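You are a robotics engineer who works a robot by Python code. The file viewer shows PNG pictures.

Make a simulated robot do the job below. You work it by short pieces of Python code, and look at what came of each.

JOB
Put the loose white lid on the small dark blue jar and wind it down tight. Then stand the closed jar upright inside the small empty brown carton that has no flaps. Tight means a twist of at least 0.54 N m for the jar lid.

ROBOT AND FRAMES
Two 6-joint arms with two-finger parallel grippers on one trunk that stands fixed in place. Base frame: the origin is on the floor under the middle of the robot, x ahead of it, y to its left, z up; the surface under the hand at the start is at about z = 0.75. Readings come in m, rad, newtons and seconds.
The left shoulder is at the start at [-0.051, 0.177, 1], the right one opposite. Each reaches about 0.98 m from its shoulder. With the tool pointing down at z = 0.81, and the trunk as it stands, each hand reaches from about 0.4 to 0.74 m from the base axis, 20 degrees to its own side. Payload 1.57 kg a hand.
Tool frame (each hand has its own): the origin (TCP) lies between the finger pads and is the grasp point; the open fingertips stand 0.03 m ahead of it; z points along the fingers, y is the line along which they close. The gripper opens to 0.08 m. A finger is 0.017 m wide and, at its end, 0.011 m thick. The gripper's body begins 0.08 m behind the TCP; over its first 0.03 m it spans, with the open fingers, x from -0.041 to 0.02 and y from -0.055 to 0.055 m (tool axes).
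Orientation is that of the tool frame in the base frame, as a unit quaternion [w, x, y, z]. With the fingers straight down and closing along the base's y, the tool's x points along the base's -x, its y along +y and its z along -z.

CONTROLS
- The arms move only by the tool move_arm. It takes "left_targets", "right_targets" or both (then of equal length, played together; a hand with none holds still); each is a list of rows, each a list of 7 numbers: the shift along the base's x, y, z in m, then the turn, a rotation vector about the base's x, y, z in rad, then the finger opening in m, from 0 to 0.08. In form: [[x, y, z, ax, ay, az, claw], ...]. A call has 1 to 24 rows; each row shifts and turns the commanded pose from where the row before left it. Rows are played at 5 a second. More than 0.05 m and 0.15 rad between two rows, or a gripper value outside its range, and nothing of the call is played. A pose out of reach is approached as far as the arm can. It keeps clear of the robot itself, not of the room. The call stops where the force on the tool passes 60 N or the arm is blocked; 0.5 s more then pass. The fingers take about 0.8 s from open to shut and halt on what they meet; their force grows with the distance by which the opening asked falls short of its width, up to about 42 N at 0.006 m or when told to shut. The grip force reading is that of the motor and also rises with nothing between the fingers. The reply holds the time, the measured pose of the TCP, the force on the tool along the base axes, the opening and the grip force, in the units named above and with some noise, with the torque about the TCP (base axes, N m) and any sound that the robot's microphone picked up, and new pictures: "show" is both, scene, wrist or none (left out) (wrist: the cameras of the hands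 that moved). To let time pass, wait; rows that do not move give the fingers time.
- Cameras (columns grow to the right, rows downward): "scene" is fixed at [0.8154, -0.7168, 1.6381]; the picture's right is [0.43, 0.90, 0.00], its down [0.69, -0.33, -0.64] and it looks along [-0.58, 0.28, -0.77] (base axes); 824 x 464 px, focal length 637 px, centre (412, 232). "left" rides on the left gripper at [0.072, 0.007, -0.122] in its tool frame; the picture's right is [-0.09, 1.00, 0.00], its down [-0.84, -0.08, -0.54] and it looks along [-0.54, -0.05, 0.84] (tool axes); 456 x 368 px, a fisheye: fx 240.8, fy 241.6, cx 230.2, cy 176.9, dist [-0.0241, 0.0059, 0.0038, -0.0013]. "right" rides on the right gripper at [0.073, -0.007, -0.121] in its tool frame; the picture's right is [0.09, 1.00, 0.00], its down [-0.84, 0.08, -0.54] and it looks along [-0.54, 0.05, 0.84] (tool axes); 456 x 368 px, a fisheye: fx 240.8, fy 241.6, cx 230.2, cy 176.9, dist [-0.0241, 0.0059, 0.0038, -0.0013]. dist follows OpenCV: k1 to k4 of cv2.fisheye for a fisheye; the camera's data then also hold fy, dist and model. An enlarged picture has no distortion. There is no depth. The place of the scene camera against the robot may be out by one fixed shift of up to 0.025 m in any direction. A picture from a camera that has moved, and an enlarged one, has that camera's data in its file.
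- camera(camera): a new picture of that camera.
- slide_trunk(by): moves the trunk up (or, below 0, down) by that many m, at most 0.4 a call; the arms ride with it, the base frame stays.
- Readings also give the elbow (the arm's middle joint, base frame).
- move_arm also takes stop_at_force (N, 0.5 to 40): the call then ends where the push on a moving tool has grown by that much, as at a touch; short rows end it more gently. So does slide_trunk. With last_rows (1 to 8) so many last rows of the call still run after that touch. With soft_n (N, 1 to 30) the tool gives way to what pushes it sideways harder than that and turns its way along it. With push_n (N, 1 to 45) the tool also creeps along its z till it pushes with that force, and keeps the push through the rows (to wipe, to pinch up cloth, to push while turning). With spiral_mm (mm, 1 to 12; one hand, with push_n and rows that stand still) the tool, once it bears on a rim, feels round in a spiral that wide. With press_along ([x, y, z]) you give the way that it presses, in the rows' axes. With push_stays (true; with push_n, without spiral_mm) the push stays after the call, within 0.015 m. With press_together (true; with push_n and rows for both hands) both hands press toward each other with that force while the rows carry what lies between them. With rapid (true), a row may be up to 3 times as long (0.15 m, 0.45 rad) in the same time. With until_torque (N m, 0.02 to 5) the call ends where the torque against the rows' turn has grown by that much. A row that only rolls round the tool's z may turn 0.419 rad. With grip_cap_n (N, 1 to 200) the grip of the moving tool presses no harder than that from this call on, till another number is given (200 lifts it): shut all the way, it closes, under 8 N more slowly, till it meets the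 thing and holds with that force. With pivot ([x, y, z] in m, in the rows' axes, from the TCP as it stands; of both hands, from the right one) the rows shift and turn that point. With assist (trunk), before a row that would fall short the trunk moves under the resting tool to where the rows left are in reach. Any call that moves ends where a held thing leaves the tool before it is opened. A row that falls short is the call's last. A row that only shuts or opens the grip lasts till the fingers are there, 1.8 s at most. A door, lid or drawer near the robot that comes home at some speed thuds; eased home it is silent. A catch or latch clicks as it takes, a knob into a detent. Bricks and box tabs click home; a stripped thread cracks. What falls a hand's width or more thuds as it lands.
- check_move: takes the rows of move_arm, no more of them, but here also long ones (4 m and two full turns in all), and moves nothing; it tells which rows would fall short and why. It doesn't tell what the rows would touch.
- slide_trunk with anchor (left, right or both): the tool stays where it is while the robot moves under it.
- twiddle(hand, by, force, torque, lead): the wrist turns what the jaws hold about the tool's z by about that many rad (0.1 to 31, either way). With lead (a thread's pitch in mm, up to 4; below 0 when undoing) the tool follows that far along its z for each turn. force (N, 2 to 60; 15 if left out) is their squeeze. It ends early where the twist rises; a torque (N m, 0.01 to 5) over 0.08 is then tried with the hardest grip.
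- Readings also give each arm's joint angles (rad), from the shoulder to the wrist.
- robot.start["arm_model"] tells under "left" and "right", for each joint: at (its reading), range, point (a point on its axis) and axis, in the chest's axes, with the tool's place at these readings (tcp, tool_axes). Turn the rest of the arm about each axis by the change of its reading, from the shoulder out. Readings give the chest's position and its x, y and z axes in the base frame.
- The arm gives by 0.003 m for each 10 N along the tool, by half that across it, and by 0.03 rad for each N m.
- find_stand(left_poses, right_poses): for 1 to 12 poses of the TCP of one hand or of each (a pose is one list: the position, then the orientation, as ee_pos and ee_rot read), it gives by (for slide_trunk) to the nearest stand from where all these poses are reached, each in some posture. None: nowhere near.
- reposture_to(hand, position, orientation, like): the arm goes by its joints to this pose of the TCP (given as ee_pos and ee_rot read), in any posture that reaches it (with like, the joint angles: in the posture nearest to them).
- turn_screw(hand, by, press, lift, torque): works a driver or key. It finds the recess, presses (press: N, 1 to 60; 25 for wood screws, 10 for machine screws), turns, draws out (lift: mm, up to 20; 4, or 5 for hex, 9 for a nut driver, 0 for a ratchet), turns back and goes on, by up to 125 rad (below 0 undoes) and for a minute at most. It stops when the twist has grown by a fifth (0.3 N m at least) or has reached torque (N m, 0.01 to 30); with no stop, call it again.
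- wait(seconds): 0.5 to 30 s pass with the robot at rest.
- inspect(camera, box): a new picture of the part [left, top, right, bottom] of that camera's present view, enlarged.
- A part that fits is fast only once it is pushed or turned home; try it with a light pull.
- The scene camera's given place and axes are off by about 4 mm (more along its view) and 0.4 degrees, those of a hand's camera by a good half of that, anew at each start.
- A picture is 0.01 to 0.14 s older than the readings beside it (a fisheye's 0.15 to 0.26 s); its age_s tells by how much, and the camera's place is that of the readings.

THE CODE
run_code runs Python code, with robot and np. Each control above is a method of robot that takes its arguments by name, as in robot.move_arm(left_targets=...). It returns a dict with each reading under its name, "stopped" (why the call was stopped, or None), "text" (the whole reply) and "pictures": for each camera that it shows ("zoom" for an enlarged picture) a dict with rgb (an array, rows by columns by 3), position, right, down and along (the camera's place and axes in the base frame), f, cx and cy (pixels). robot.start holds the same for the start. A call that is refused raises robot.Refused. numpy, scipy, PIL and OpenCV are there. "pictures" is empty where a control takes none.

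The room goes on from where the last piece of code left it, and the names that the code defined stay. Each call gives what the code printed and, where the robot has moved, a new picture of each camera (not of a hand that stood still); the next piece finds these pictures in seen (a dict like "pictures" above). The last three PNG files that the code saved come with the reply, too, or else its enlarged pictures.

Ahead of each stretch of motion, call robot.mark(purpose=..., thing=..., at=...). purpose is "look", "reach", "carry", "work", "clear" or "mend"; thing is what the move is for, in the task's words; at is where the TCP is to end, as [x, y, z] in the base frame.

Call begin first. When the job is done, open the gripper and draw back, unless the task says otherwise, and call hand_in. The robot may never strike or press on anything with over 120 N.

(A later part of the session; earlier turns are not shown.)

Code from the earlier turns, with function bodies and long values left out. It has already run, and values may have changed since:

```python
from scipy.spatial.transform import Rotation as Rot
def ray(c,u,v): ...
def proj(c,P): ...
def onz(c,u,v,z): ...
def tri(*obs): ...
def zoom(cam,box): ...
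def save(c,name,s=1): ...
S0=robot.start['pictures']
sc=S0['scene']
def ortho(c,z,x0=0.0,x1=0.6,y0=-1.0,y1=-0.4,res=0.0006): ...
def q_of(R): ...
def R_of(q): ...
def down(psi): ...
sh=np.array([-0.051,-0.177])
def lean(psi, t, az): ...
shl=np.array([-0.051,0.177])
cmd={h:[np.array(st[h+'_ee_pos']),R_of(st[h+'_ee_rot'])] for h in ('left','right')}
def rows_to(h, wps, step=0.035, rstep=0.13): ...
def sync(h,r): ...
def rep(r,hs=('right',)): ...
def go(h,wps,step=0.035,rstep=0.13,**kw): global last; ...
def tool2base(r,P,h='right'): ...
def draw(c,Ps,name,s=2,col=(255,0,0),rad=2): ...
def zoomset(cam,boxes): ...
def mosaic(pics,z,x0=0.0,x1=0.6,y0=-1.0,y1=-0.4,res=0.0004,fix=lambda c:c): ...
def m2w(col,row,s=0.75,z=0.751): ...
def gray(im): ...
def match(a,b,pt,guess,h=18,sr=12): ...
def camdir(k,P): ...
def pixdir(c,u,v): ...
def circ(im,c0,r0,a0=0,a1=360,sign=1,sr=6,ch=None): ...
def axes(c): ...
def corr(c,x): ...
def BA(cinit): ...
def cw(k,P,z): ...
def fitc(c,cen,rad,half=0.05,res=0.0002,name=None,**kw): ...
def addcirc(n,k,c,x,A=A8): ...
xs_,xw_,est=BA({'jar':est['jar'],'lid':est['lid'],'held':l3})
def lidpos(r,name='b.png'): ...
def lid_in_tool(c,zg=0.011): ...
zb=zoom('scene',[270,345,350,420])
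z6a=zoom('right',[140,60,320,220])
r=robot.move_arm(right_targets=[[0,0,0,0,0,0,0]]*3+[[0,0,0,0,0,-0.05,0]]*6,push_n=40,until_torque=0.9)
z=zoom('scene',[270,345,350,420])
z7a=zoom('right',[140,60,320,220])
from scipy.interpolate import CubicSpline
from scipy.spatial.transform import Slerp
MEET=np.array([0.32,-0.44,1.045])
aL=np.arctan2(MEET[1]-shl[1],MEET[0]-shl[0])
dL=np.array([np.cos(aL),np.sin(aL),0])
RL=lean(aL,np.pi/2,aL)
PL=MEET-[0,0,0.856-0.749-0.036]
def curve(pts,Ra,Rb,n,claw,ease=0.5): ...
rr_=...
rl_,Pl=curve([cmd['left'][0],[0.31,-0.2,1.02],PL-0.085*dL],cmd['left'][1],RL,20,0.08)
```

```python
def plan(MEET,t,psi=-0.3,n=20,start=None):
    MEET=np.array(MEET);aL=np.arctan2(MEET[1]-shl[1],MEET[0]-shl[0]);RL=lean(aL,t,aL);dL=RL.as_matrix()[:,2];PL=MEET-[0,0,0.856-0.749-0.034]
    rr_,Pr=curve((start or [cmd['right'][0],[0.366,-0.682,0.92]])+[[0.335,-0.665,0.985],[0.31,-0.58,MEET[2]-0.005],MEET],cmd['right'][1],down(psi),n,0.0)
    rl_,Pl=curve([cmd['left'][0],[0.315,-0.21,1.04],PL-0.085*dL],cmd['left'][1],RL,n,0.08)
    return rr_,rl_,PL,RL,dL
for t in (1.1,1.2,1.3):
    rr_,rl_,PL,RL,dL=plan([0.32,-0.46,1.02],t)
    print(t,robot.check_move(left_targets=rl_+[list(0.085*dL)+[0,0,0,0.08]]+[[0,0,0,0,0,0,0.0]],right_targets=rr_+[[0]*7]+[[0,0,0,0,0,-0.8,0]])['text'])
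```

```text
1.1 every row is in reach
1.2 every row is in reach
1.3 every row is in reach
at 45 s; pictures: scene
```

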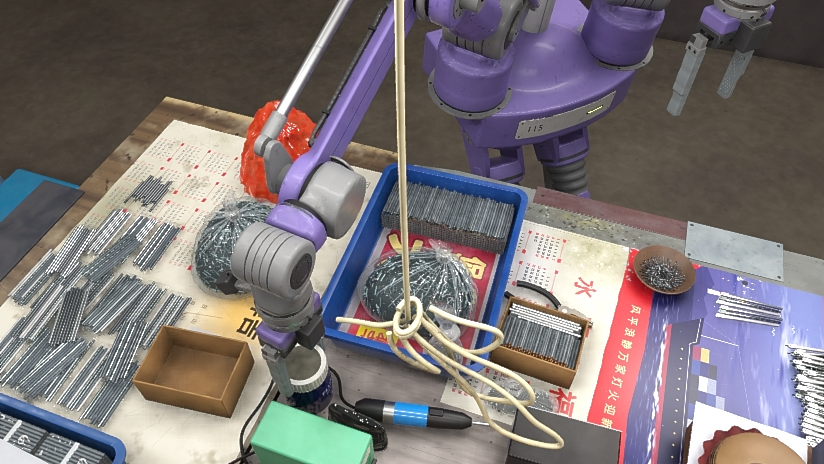

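```python
MEET=np.array([0.32,-0.46,1.02])
robot.mark(purpose='carry',thing='dark blue jar with its lid, to the left hand',at=list(MEET))
r=robot.move_arm(right_targets=[[0,0,0.008,0,0,0.01,0],[0,0,0.008,0,0,0,0],[0,0,0.012,0,0,0,0],[0,0,0.014,0,0,0,0]]);rep(r,('right','left'))
z=zoom('scene',[260,325,360,420]);save(z,'b.png',1)
```

```text
t 46.4 stopped None
right [0.3729, -0.6819, 0.8802] psi 0.601 z [-0.0044  0.0007 -1.    ] F [0.1, -0.9, -1.2] T [-0.03, 0.0, 0.01] w 0.0658 g 42.3 j [0.894, 0.787, 0.0, 1.841, 0.105, 1.489, -1.497]
left [0.3447, -0.0581, 1.0849] psi -0.000 z [ 0.  0. -1.] F [0.5, -0.6, -0.2] T [0.01, 0.03, 0.01] w 0.0802 g 0.2 j [-0.586, 0.016, 0.0, 1.527, -0.075, 1.457, 0.592]
at 46 s; pictures: scene, right, left, b.png
```

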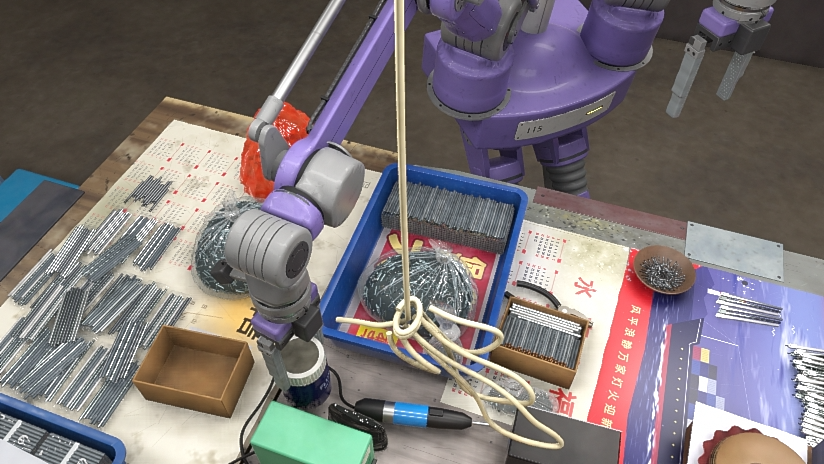

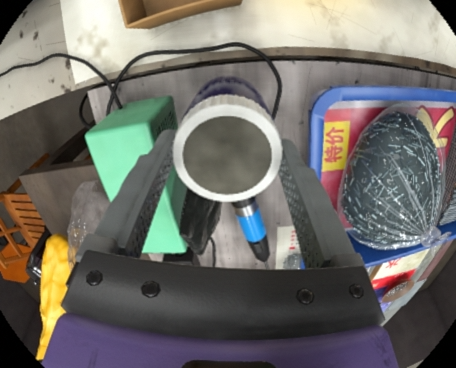

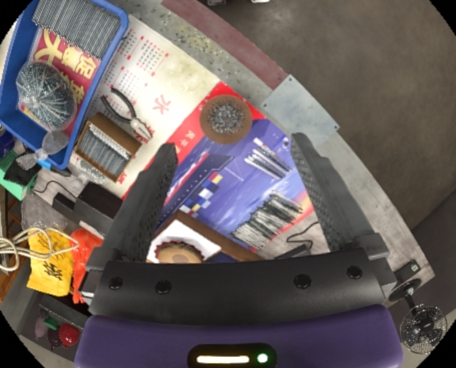

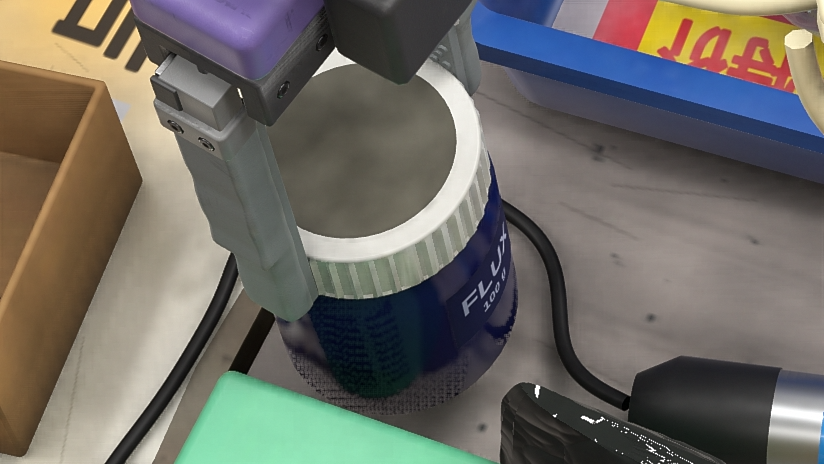

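```python
sync('right',r);sync('left',r)
rr_,rl_,PL,RL,dL=plan(MEET,1.25,n=18,start=[cmd['right'][0],[0.362,-0.681,0.935]])
print(np.abs(np.array(rl_)).max(0),max(np.linalg.norm(x[3:6]) for x in rl_))
ck=robot.check_move(left_targets=rl_,right_targets=rr_)['text'];print(ck)
if 'every row' in ck:
    r=robot.move_arm(left_targets=rl_,right_targets=rr_);rep(r,('right','left'))
    cmd['right']=[MEET.copy(),down(-0.3)];cmd['left']=[PL-0.085*dL,RL];print(cmd['left'][0],PL)
    zl8=zoom('left',[120,20,340,240]);save(zl8,'a.png',2)
    z=zoom('scene',[380,110,640,320]);save(z,'b.png',1.5)
```

```text
[0.0054 0.0275 0.0095 0.0537 0.0934 0.0744 0.08  ] 0.1309585345535152
every row is in reach
t 50.3 stopped None
right [0.319, -0.4599, 1.0211] psi -0.295 z [ 0.0062  0.0011 -1.    ] F [-0.2, 0.7, -1.9] T [-0.01, -0.01, -0.01] w 0.0658 g 41.9 j [0.705, 0.072, 0.0, 1.738, 0.091, 1.463, -0.414]
left [0.2828, -0.3897, 0.974] psi -1.040 z [ 0.4805 -0.818  -0.3164] F [0.1, -0.4, 0.3] T [0.02, 0.01, -0.01] w 0.0802 g 0.0 j [-1.054, 0.412, 0.0, 2.428, -0.195, 0.257, 0.079]
[ 0.2794 -0.3903  0.9738] [ 0.32  -0.46   0.947]
at 50 s; pictures: scene, right, left, a.png, b.png
```

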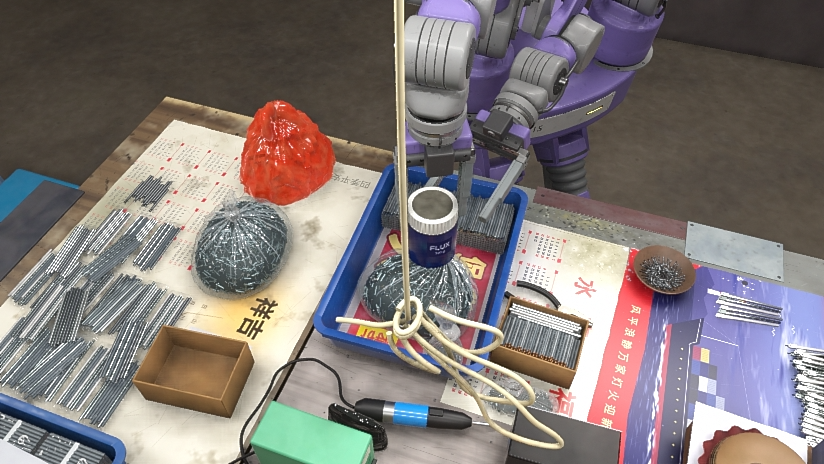

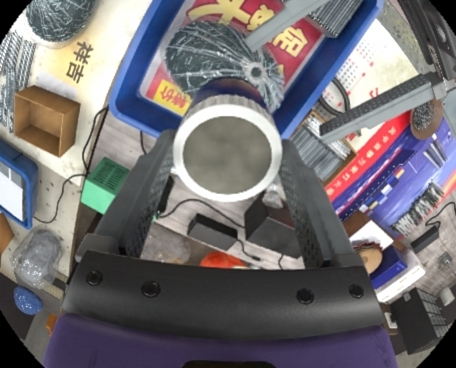

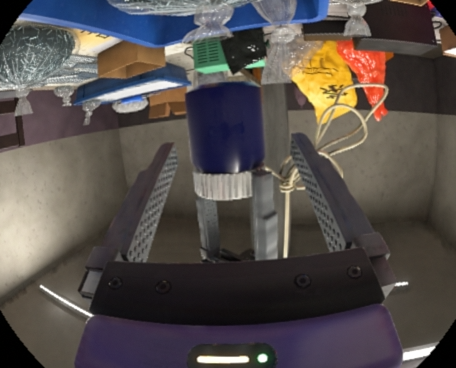

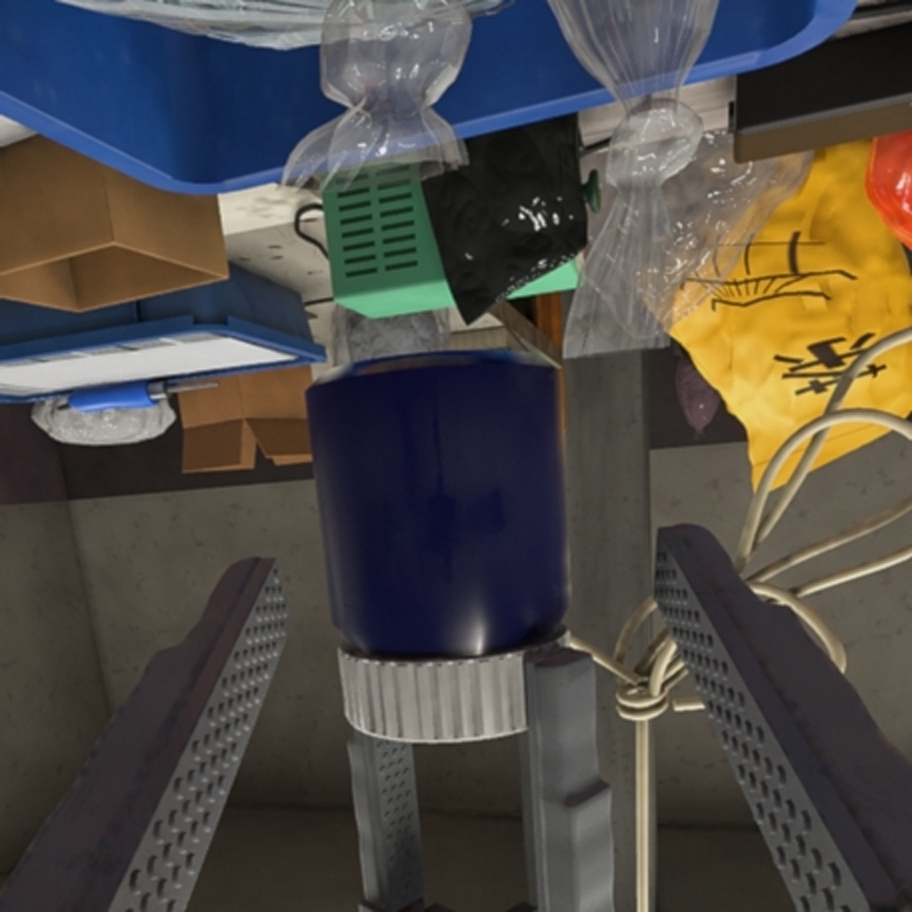

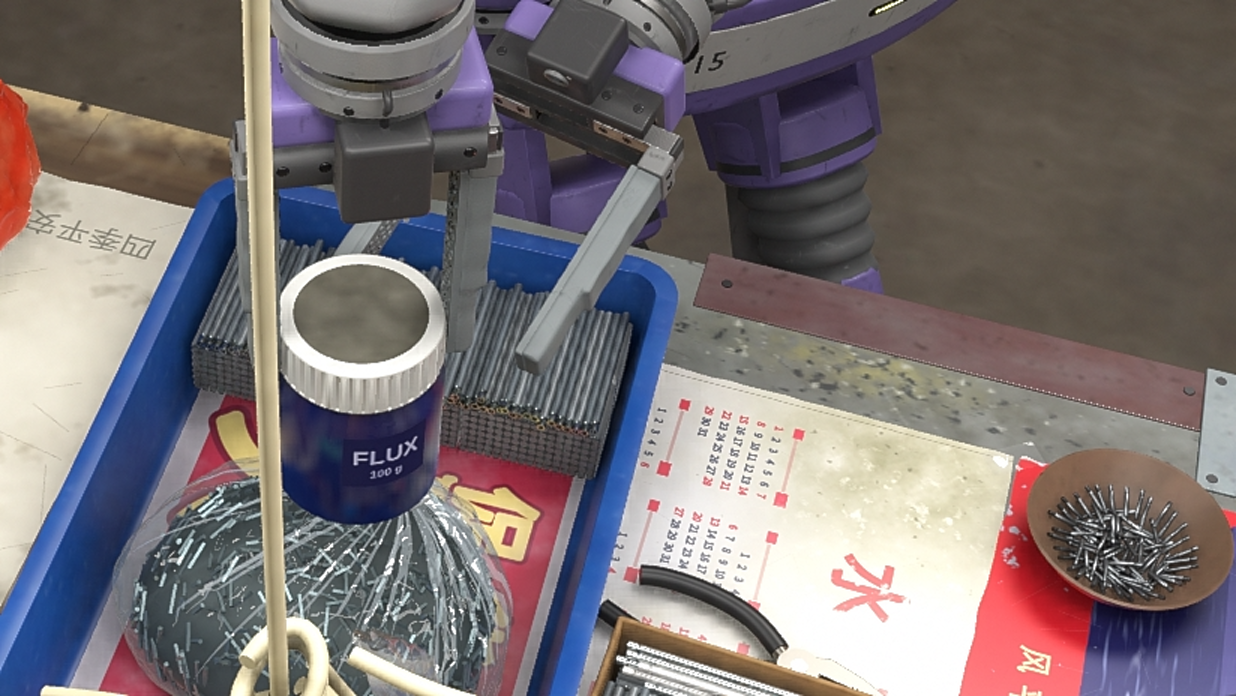

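```python
r8=r;RLm=R_of(r['left_ee_rot']);pL=np.array(r['left_ee_pos'])
pred=proj(zl8,tool2base(r,[[a*0.008,b*0.0405,0.0297] for a,b in ((1,-1),(-1,-1),(1,1),(-1,1))],'left'))*2
seenp=np.array([(276,560),(288,628),(657,530),(655,598)]);print(pred,seenp-pred)
jc=tool2base(r,[-0.0005,0,0.073])[0];print('jar in left tool',RLm.inv().apply(jc-pL))
o=zl8['position'];L=np.linalg.norm(jc-o)
d1=ray(zl8,318/2,510/2)[1];d2=ray(zl8,563/2,490/2)[1];dm=(d1+d2)/np.linalg.norm(d1+d2)
print('width',2*L*np.sin(np.arccos(d1@d2)/2),'centre by camera',RLm.inv().apply(o+L*dm-pL),'finger shift m',(seenp-pred).mean(0)/2/zl8['f']*0.166)
```

```text
[[260.785  557.2283]
 [277.0087 622.1069]
 [640.8498 524.5594]
 [638.033  592.5898]] [[15.215   2.7717]
 [10.9913  5.8931]
 [16.1502  5.4406]
 [16.967   5.4102]]
jar in left tool [-0.0006 -0.0036  0.0835]
width 0.06756247567737254 centre by camera [-0.0023 -0.0036  0.0829] finger shift m [0.0032 0.0011]
at 50 s; pictures: none, as the robot has not moved
```

```python
d=RLm.apply([0,-0.0048,0.0815])
robot.mark(purpose='reach',thing='dark blue jar: hold its body with the left hand',at=[float(x) for x in pL+d])
dy=RLm.apply([0,-0.0048,0]);dz_=d-dy
rows=[[float(x) for x in dz_*a+dy*b]+[0,0,0,0.08] for a,b in ((0.15,0.5),(0.25,0.5),(0.25,0),(0.2,0),(0.1,0),(0.05,0))]
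r=robot.move_arm(left_targets=rows);rep(r,('right','left'))
RLm=R_of(r['left_ee_rot']);pL=np.array(r['left_ee_pos']);jc=tool2base(r,[-0.0005,0,0.073])[0];print('jar in left tool',RLm.inv().apply(jc-pL))
zl9=zoom('left',[130,60,330,250]);save(zl9,'a.png',2)
z=zoom('scene',[380,160,500,280]);save(z,'b.png',1.5)
```

```text
t 52.0 stopped None
right [0.319, -0.4601, 1.0206] psi -0.295 z [ 0.0062  0.0011 -1.    ] F [1.0, 0.6, -2.2] T [0.01, -0.01, -0.02] w 0.0658 g 41.8 j [0.705, 0.073, 0.0, 1.74, 0.093, 1.463, -0.415]
left [0.3155, -0.4566, 0.9482] psi -1.044 z [ 0.4771 -0.8198 -0.3165] F [0.6, -0.2, 0.6] T [-0.03, -0.01, 0.01] w 0.0802 g 0.1 j [-1.056, 0.62, 0.0, 2.365, -0.168, 0.257, 0.049]
jar in left tool [-0.0011  0.002   0.0052]
at 52 s; pictures: scene, left, a.png, b.png
```

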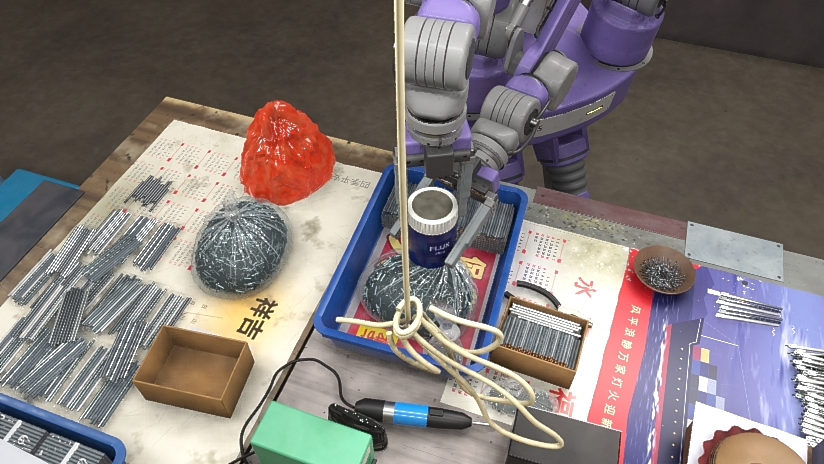

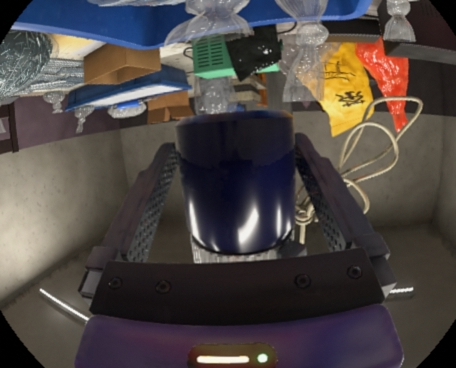

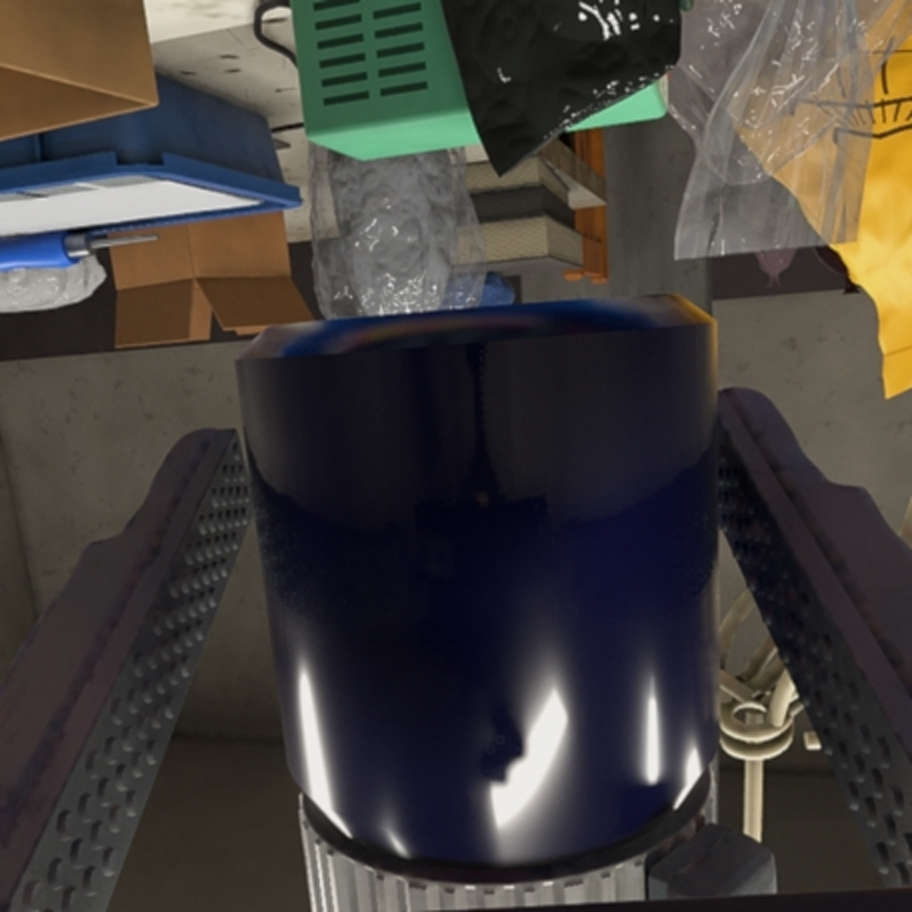

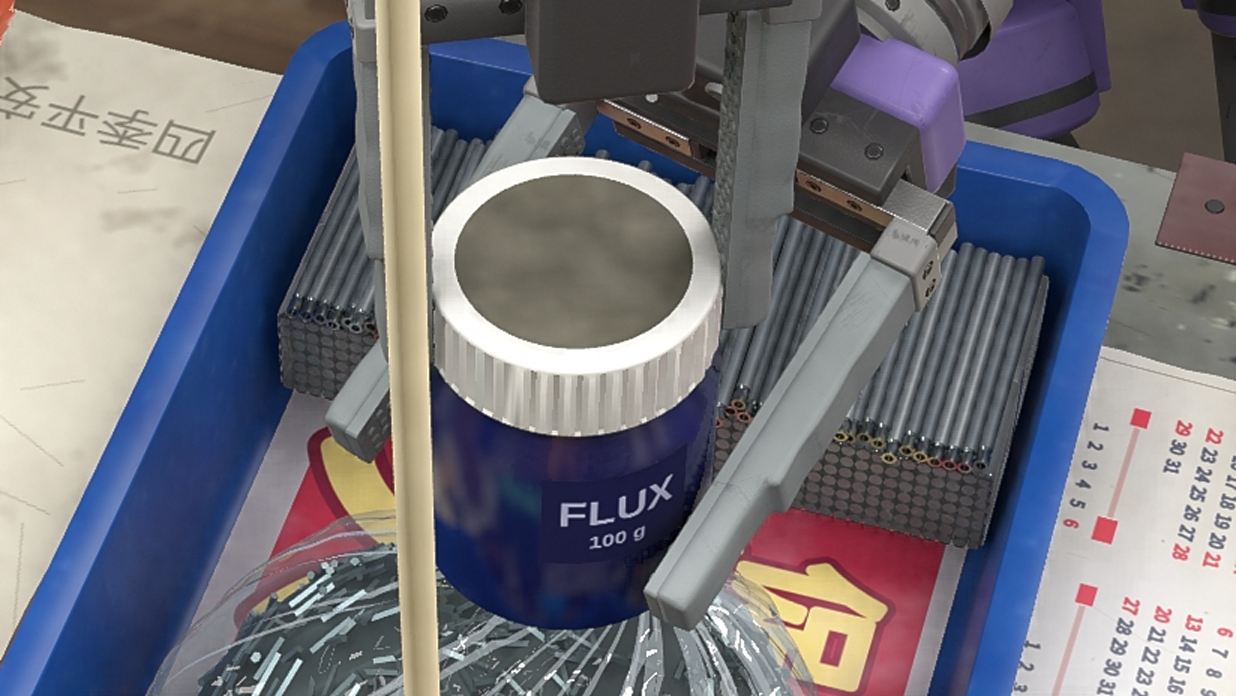

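```python
dy=RLm.apply([0,0.001,0])
r=robot.move_arm(left_targets=[[float(x) for x in dy]+[0,0,0,0.074],[0,0,0,0,0,0,0.0]]);rep(r,('right','left'))
z=zoom('scene',[380,160,500,280]);save(z,'a.png',1.2)
if np.linalg.norm(r['right_ft_force'])<12 and 0.06<r['left_gripper_width']<0.073:
    robot.mark(purpose='work',thing='white lid: tighten it while the left hand holds the jar',at=[float(x) for x in MEET])
    for i in range(4):
        r=robot.move_arm(right_targets=[[0,0,0,0,0,-0.04,0]]);rep(r,('right','left'))
        if 'sound' in r['text']: print(r['text'])
        if r['right_ft_torque'][2]>0.6 or r['stopped']: break
z=zoom('scene',[380,160,500,280]);save(z,'b.png',1.2)
```

```text
t 53.0 stopped None
right [0.3191, -0.4608, 1.0207] psi -0.295 z [ 0.0031 -0.0065 -1.    ] F [-0.8, -2.7, 0.0] T [-0.13, 0.09, -0.01] w 0.0658 g 42.2 j [0.703, 0.073, 0.0, 1.74, 0.087, 1.463, -0.414]
left [0.3162, -0.4573, 0.9482] psi -1.044 z [ 0.4771 -0.8198 -0.3165] F [0.9, 2.0, -1.0] T [-0.06, -0.02, -0.01] w 0.0682 g 41.6 j [-1.054, 0.621, 0.0, 2.365, -0.168, 0.255, 0.051]
t 53.5 stopped None
right [0.3175, -0.4611, 1.0215] psi -0.323 z [-0.0029 -0.0056 -1.    ] F [-3.1, -1.5, 0.7] T [-0.1, 0.09, 0.46] w 0.0658 g 41.9 j [0.703, 0.073, 0.0, 1.738, 0.082, 1.464, -0.382]
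left [0.3159, -0.4584, 0.9478] psi -1.057 z [ 0.4654 -0.8261 -0.3177] F [3.6, 3.0, -0.2] T [-0.04, 0.14, -0.39] w 0.0682 g 41.7 j [-1.051, 0.621, 0.0, 2.363, -0.112, 0.255, -0.005]
t 54.0 stopped None
right [0.3176, -0.4615, 1.0213] psi -0.360 z [-0.0027 -0.0036 -1.    ] F [-4.6, -2.6, 0.8] T [-0.13, 0.17, 0.53] w 0.0658 g 42.1 j [0.703, 0.077, 0.0, 1.738, 0.082, 1.468, -0.349]
left [0.316, -0.4587, 0.9477] psi -1.060 z [ 0.4624 -0.8273 -0.3188] F [5.7, 1.8, 0.5] T [-0.03, 0.17, -0.49] w 0.0682 g 41.4 j [-1.051, 0.621, 0.0, 2.361, -0.101, 0.258, -0.016]
t 54.6 stopped None
right [0.3177, -0.4611, 1.0214] psi -0.405 z [-0.0051 -0.0051 -1.    ] F [-4.9, -3.5, -0.4] T [-0.19, 0.23, 0.57] w 0.0658 g 42.0 j [0.703, 0.077, 0.0, 1.738, 0.08, 1.468, -0.302]
left [0.3161, -0.4585, 0.9478] psi -1.060 z [ 0.4624 -0.8273 -0.3188] F [5.9, 3.5, -0.3] T [-0.05, 0.21, -0.58] w 0.0681 g 40.4 j [-1.049, 0.621, 0.0, 2.36, -0.087, 0.258, -0.028]
t 55.0 stopped None
right [0.3173, -0.4614, 1.0215] psi -0.436 z [-0.0037 -0.0074 -1.    ] F [-4.3, -2.5, 1.4] T [0.02, 0.33, 0.68] w 0.0658 g 42.3 j [0.703, 0.075, 0.0, 1.738, 0.082, 1.466, -0.272]
left [0.3159, -0.4588, 0.9479] psi -1.062 z [ 0.4611 -0.8282 -0.3184] F [5.4, 3.4, -0.4] T [-0.22, 0.05, -0.64] w 0.0681 g 41.2 j [-1.049, 0.621, 0.0, 2.361, -0.082, 0.257, -0.037]
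at 55 s; pictures: scene, right, left, a.png, b.png
```

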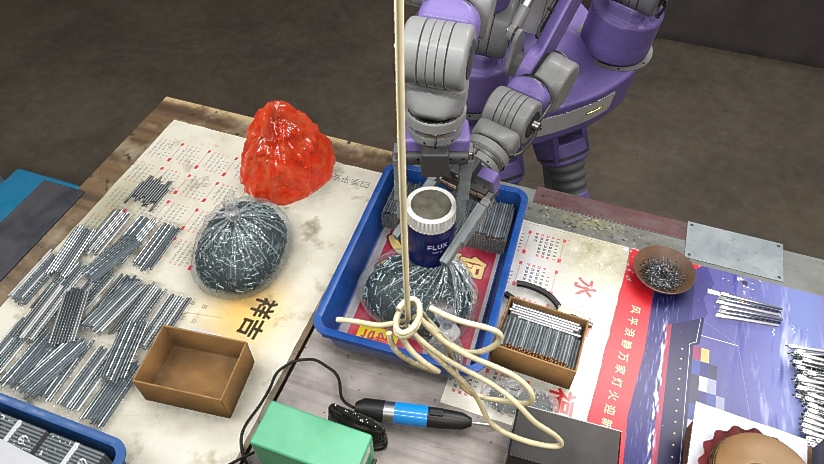

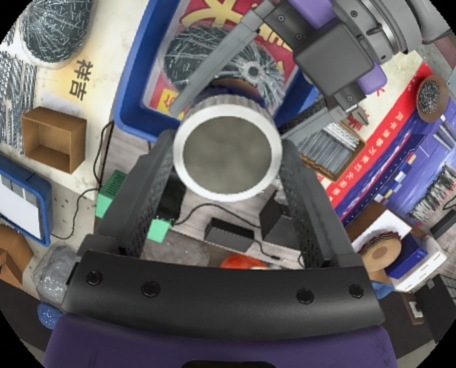

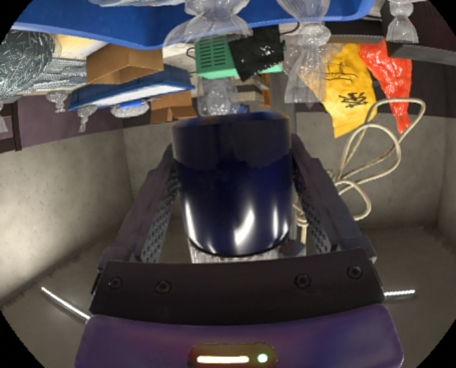

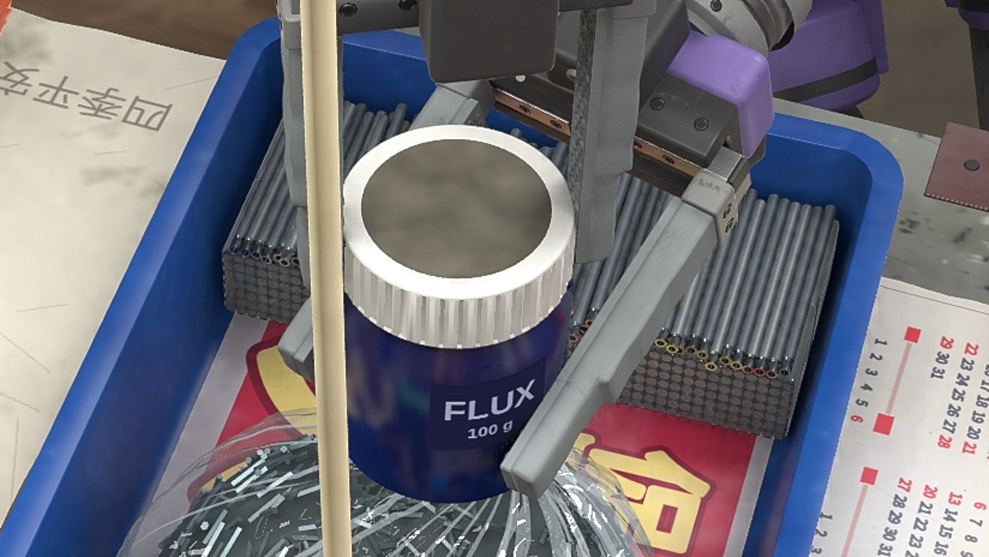

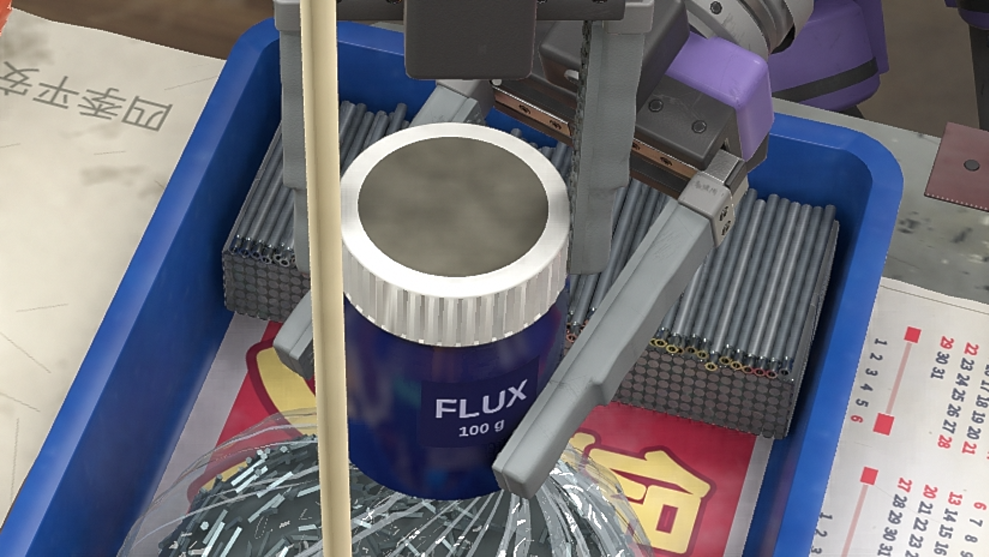

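```python
r=robot.move_arm(right_targets=[[0,0,0,0,0,-0.04,0]]*2);rep(r,('right','left'));print([k for k in r if 'sound' in k or 'hear' in k]);print(r['text'][-350:])
z=zoom('scene',[380,160,500,280]);save(z,'b.png',1.2)
z10=zoom('right',[140,60,320,220]);print(lid_in_tool(z10))
A,B,C,D=[est[k][:2] for k in ('cA','cB','cC','cD')]
cc=(A+B+C+D)/4;ul=(C+D-A-B)/2;Ln=np.linalg.norm(ul);ul/=Ln;uw=(B+D-A-C)/2;Wn=np.linalg.norm(uw);uw/=Wn;print(cc,ul,Ln,uw,Wn)
for a,b in ((0,0),(0.015,0),(0.02,-0.002),(0.022,-0.004)):
    p=cc+a*ul+b*uw;print(a,b,p,np.linalg.norm(p-sh),[robot.find_stand(right_poses=[[p[0],p[1],zz]+q_of(down(-0.65))])['text'] for zz in (0.858,0.88,0.9,0.93)])
```

```text
t 55.8 stopped None
right [0.3174, -0.4622, 1.0213] psi -0.509 z [-0.0034 -0.0053 -1.    ] F [-6.0, -3.3, 0.5] T [-0.06, 0.31, 0.84] w 0.0658 g 42.4 j [0.705, 0.073, 0.0, 1.737, 0.082, 1.466, -0.201]
left [0.3152, -0.4593, 0.9485] psi -1.067 z [ 0.4571 -0.8298 -0.3201] F [5.7, 3.4, 0.4] T [-0.13, 0.11, -0.83] w 0.0681 g 41.2 j [-1.049, 0.62, 0.0, 2.36, -0.063, 0.257, -0.058]
[]
rce: 42.4
right_joint angles: [0.705, 0.073, 0.0, 1.737, 0.082, 1.466, -0.201]
right_elbow: [0.0152, -0.1929, 1.335]
right joints allow a turn about the tool's z of: [3.142, -2.793]
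trunk travel left (down, up): [-0.282, 0.046]
chest position: [-0.0807, 0.0, 1.0054]
chest axes: [[0.9907, 0.0, -0.1359], [0.0, 1.0, 0.0002], [0.1359, -0.0002, 0.9907]]
(array([-0.7997, -0.6183, 10.4638]), np.float64(5.034980205684292e-05))
[ 0.2778 -0.8216] [0.6111 0.7916] 0.1327557709017245 [ 0.7833 -0.6216] 0.09333952745016628
0 0 [ 0.2778 -0.8216] 0.7235837662256162 ['by: None', 'by: None', 'by: None', 'by: None']
0.015 0 [ 0.287  -0.8097] 0.7173004435358186 ['by: None', 'by: None', 'by: None', 'by: None']
0.02 -0.002 [ 0.2885 -0.8045] 0.7134243243467386 ['by: 0.0', 'by: 0.0', 'by: None', 'by: None']
0.022 -0.004 [ 0.2881 -0.8017] 0.710775300867616 ['by: 0.0', 'by: 0.0', 'by: None', 'by: None']
at 56 s; pictures: scene, right, b.png
```

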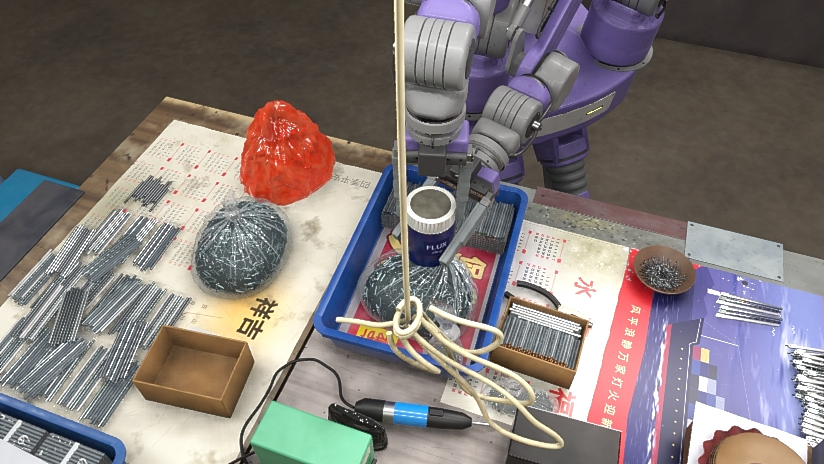

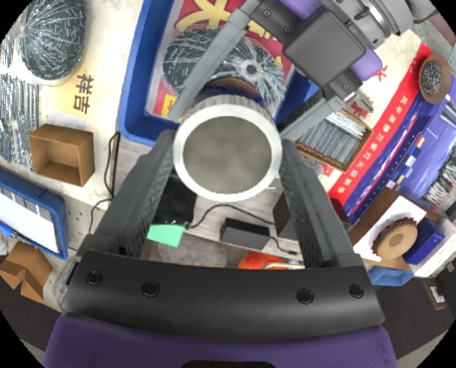

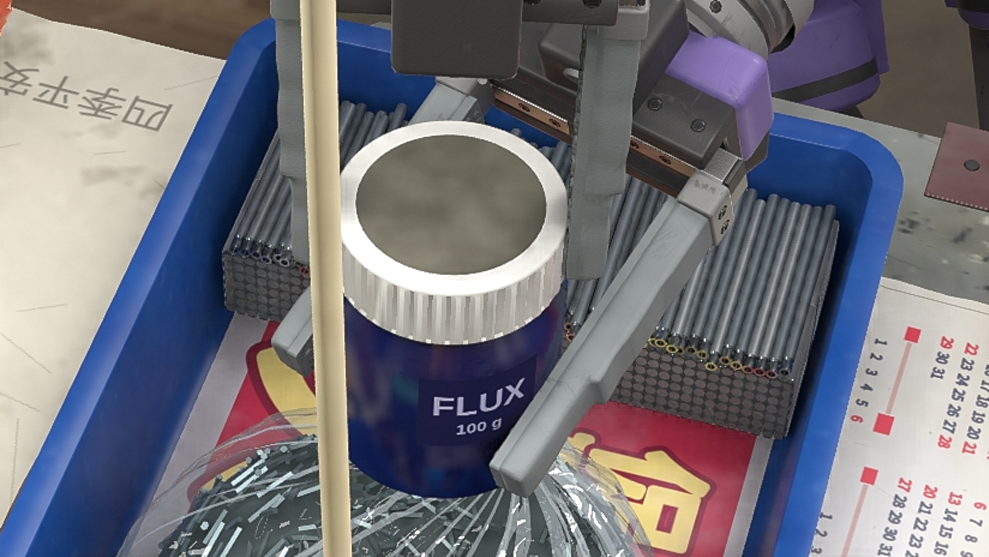

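```python
back=-0.11*dL
robot.mark(purpose='clear',thing='dark blue jar: left hand lets go',at=[float(x) for x in np.array(r['left_ee_pos'])+back])
rows=[[0,0,0,0,0,0,0.08]]+[[float(x) for x in back*a]+[0,0,0,0.08] for a in (0.12,0.24,0.28,0.24,0.12)]
print(robot.check_move(left_targets=rows)['text'])
r=robot.move_arm(left_targets=rows);rep(r,('right','left'))
sync('right',r)
pT_=cc+0.02*ul-0.002*uw;azT=np.arctan2(*(pT_-sh)[::-1]);PSI=-0.65
def pose_at(zt,t):
    Q=lean(PSI,t,azT);return np.r_[pT_,zt-0.107]-0.107*Q.as_matrix()[:,2],Q
P1,Q1=pose_at(0.932,0.06)
rr_,Pr=curve([cmd['right'][0],[0.30,-0.60,1.012],[0.287,-0.73,0.97],P1],cmd['right'][1],Q1,15,0.0)
keep=cmd['right'];cmd['right']=[P1,Q1]
dn,_=rows_to('right',[(*pose_at(0.90,0.035),0),(*pose_at(0.87,0.0),0),(*pose_at(0.856,0.0),0)],step=0.02);cmd['right']=keep
ck=robot.check_move(right_targets=rr_+dn)['text'];print(ck)
if 'every row' in ck and not r['stopped']:
    robot.mark(purpose='carry',thing='closed jar into the small brown carton without flaps',at=[float(pT_[0]),float(pT_[1]),0.859])
    r=robot.move_arm(right_targets=rr_);cmd['right']=[P1,Q1];rep(r);print(P1)
    bot=tool2base(r,[-0.0005,0,0.107])[0];print('bottom',bot,(bot[:2]-cc)@ul,(bot[:2]-cc)@uw)
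    z=zoom('scene',[120,290,300,430]);save(z,'b.png',1.5)
    z11=zoom('right',[110,30,330,220]);save(z11,'a.png',2)
```

```text
every row is in reach
t 58.0 stopped None
right [0.3194, -0.4607, 1.0203] psi -0.537 z [ 0.0058 -0.0016 -1.    ] F [-2.0, -0.4, -1.8] T [0.01, 0.01, 0.01] w 0.0658 g 42.4 j [0.707, 0.073, 0.0, 1.74, 0.093, 1.463, -0.175]
left [0.262, -0.3675, 0.9817] psi -1.047 z [ 0.4731 -0.8217 -0.3176] F [0.2, 0.5, -1.0] T [-0.01, -0.02, 0.01] w 0.0801 g 0.0 j [-1.065, 0.335, 0.0, 2.449, -0.192, 0.258, 0.08]
every row is in reach
t 61.5 stopped None
right [0.2852, -0.7981, 0.9306] psi -0.648 z [ 0.022  -0.0538 -0.9983] F [-0.1, -0.4, -1.2] T [-0.02, -0.02, 0.01] w 0.0658 g 42.2 j [1.103, 0.89, 0.0, 1.637, 0.119, 1.45, -0.459]
[ 0.2854 -0.7988  0.9318]
bottom [ 0.288  -0.8042  0.8238] 0.01998127763649832 -0.002871559450745188
at 62 s; pictures: scene, right, left, b.png, a.png
```

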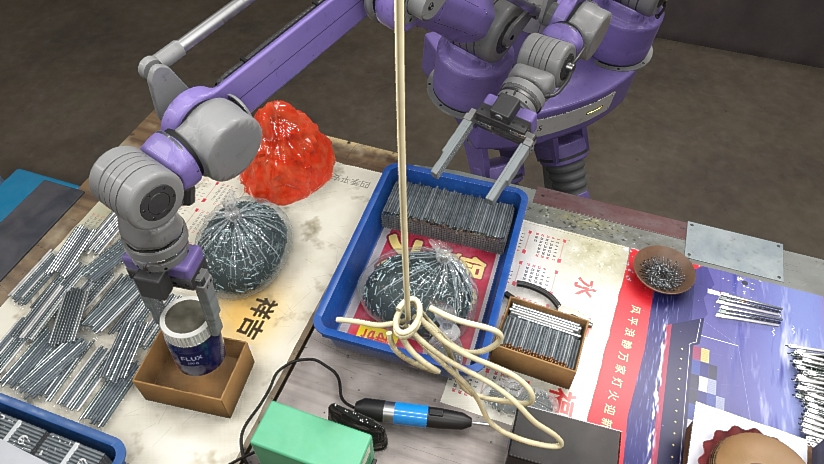

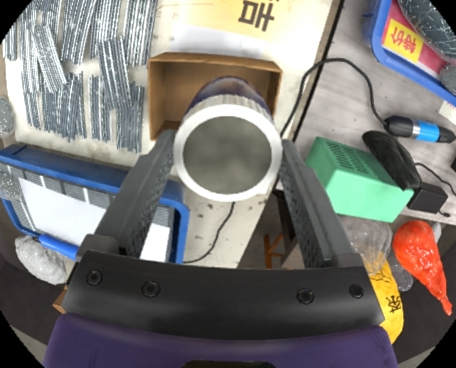

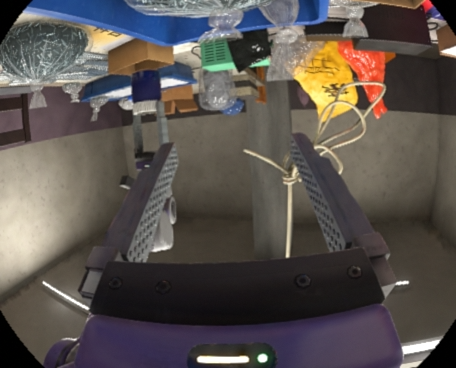

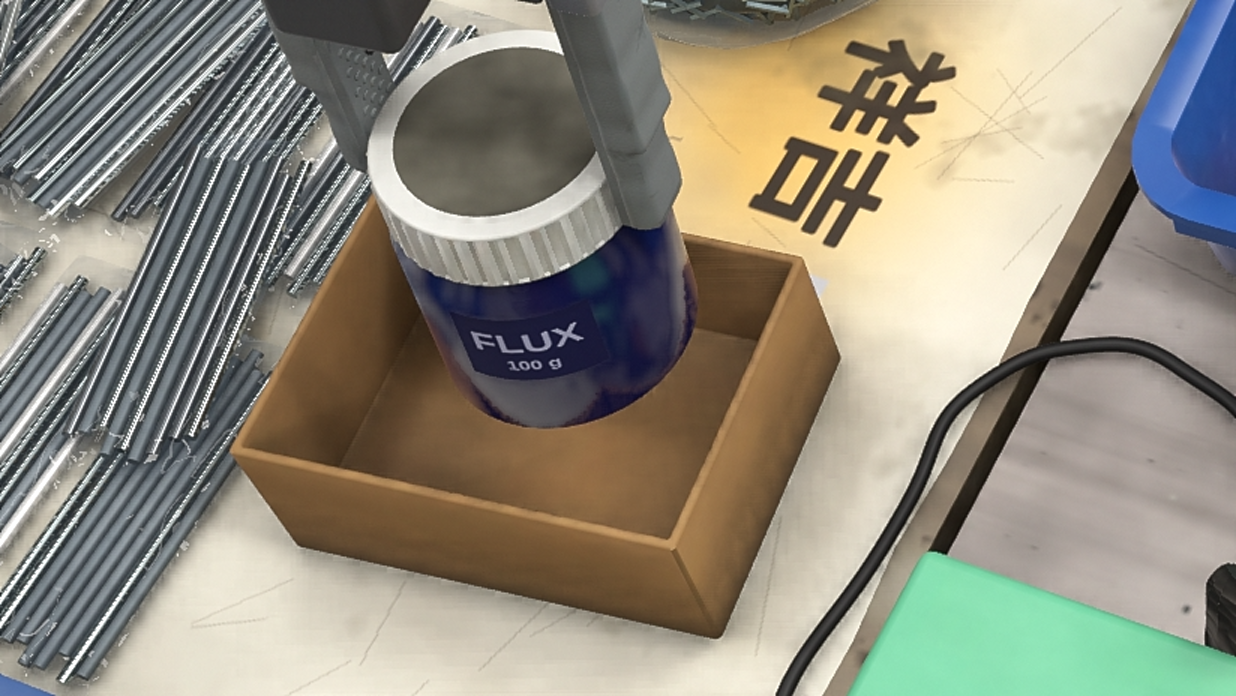

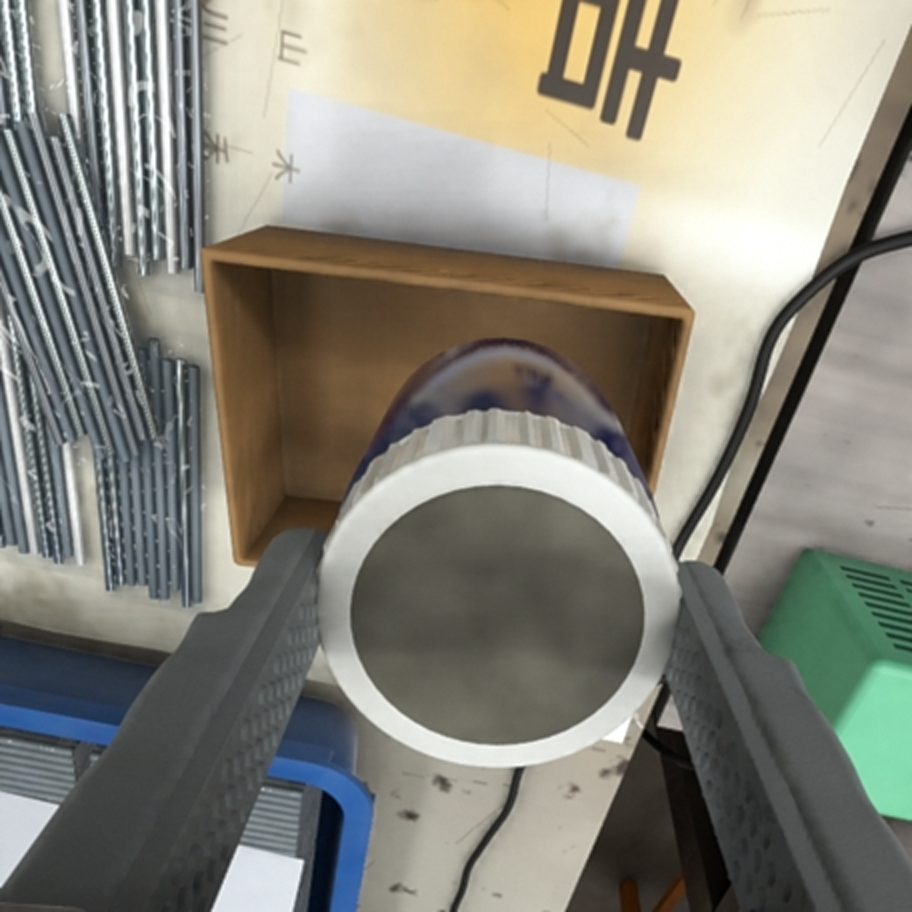

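```python
c=corr(z11,xw_);a=onz(c,213/2,260/2,0.809);b=onz(c,682/2,318/2,0.809)
cl=((bot[:2]-b[:2])@uw-0.0345,(b[:2]-bot[:2])@ul-0.0345);print(a,b,cl)
if min(cl)>0.004:
    r=go('right',[(*pose_at(0.90,0.035),0),(*pose_at(0.868,0.0),0)],step=0.012)
    if not r['stopped'] and np.linalg.norm(r['right_ft_force'])<5:
        r=go('right',[(*pose_at(0.853,0.0),0)],step=0.0022,stop_at_force=3.5)
z=zoom('scene',[120,290,300,430]);save(z,'b.png',1.5)
z12=zoom('right',[90,30,350,240]);save(z12,'a.png',2)
```

```text
[ 0.2032 -0.8435  0.809 ] [ 0.2824 -0.7423  0.809 ] (np.float64(0.008313157010373579), np.float64(0.011115779038325065))
t 63.2 stopped None
right [0.288, -0.8043, 0.8673] psi -0.647 z [-0.0006  0.0044 -1.    ] F [-0.1, 0.4, -2.1] T [-0.02, 0.0, 0.02] w 0.0658 g 42.1 j [1.094, 1.023, 0.0, 1.716, 0.12, 1.511, -0.449]
t 65.0 stopped stopped in row 7 (right hand): the force on the tool changed by as much as was asked; the commanded pose now lies on the row's line, as far along as the tool got
right [0.289, -0.8045, 0.86] psi -0.652 z [ 0.  0. -1.] F [0.8, 0.1, -0.3] T [0.01, -0.07, -0.03] w 0.0658 g 42.1 j [1.093, 1.033, 0.0, 1.731, 0.122, 1.51, -0.447]
at 65 s; pictures: scene, right, b.png, a.png
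```

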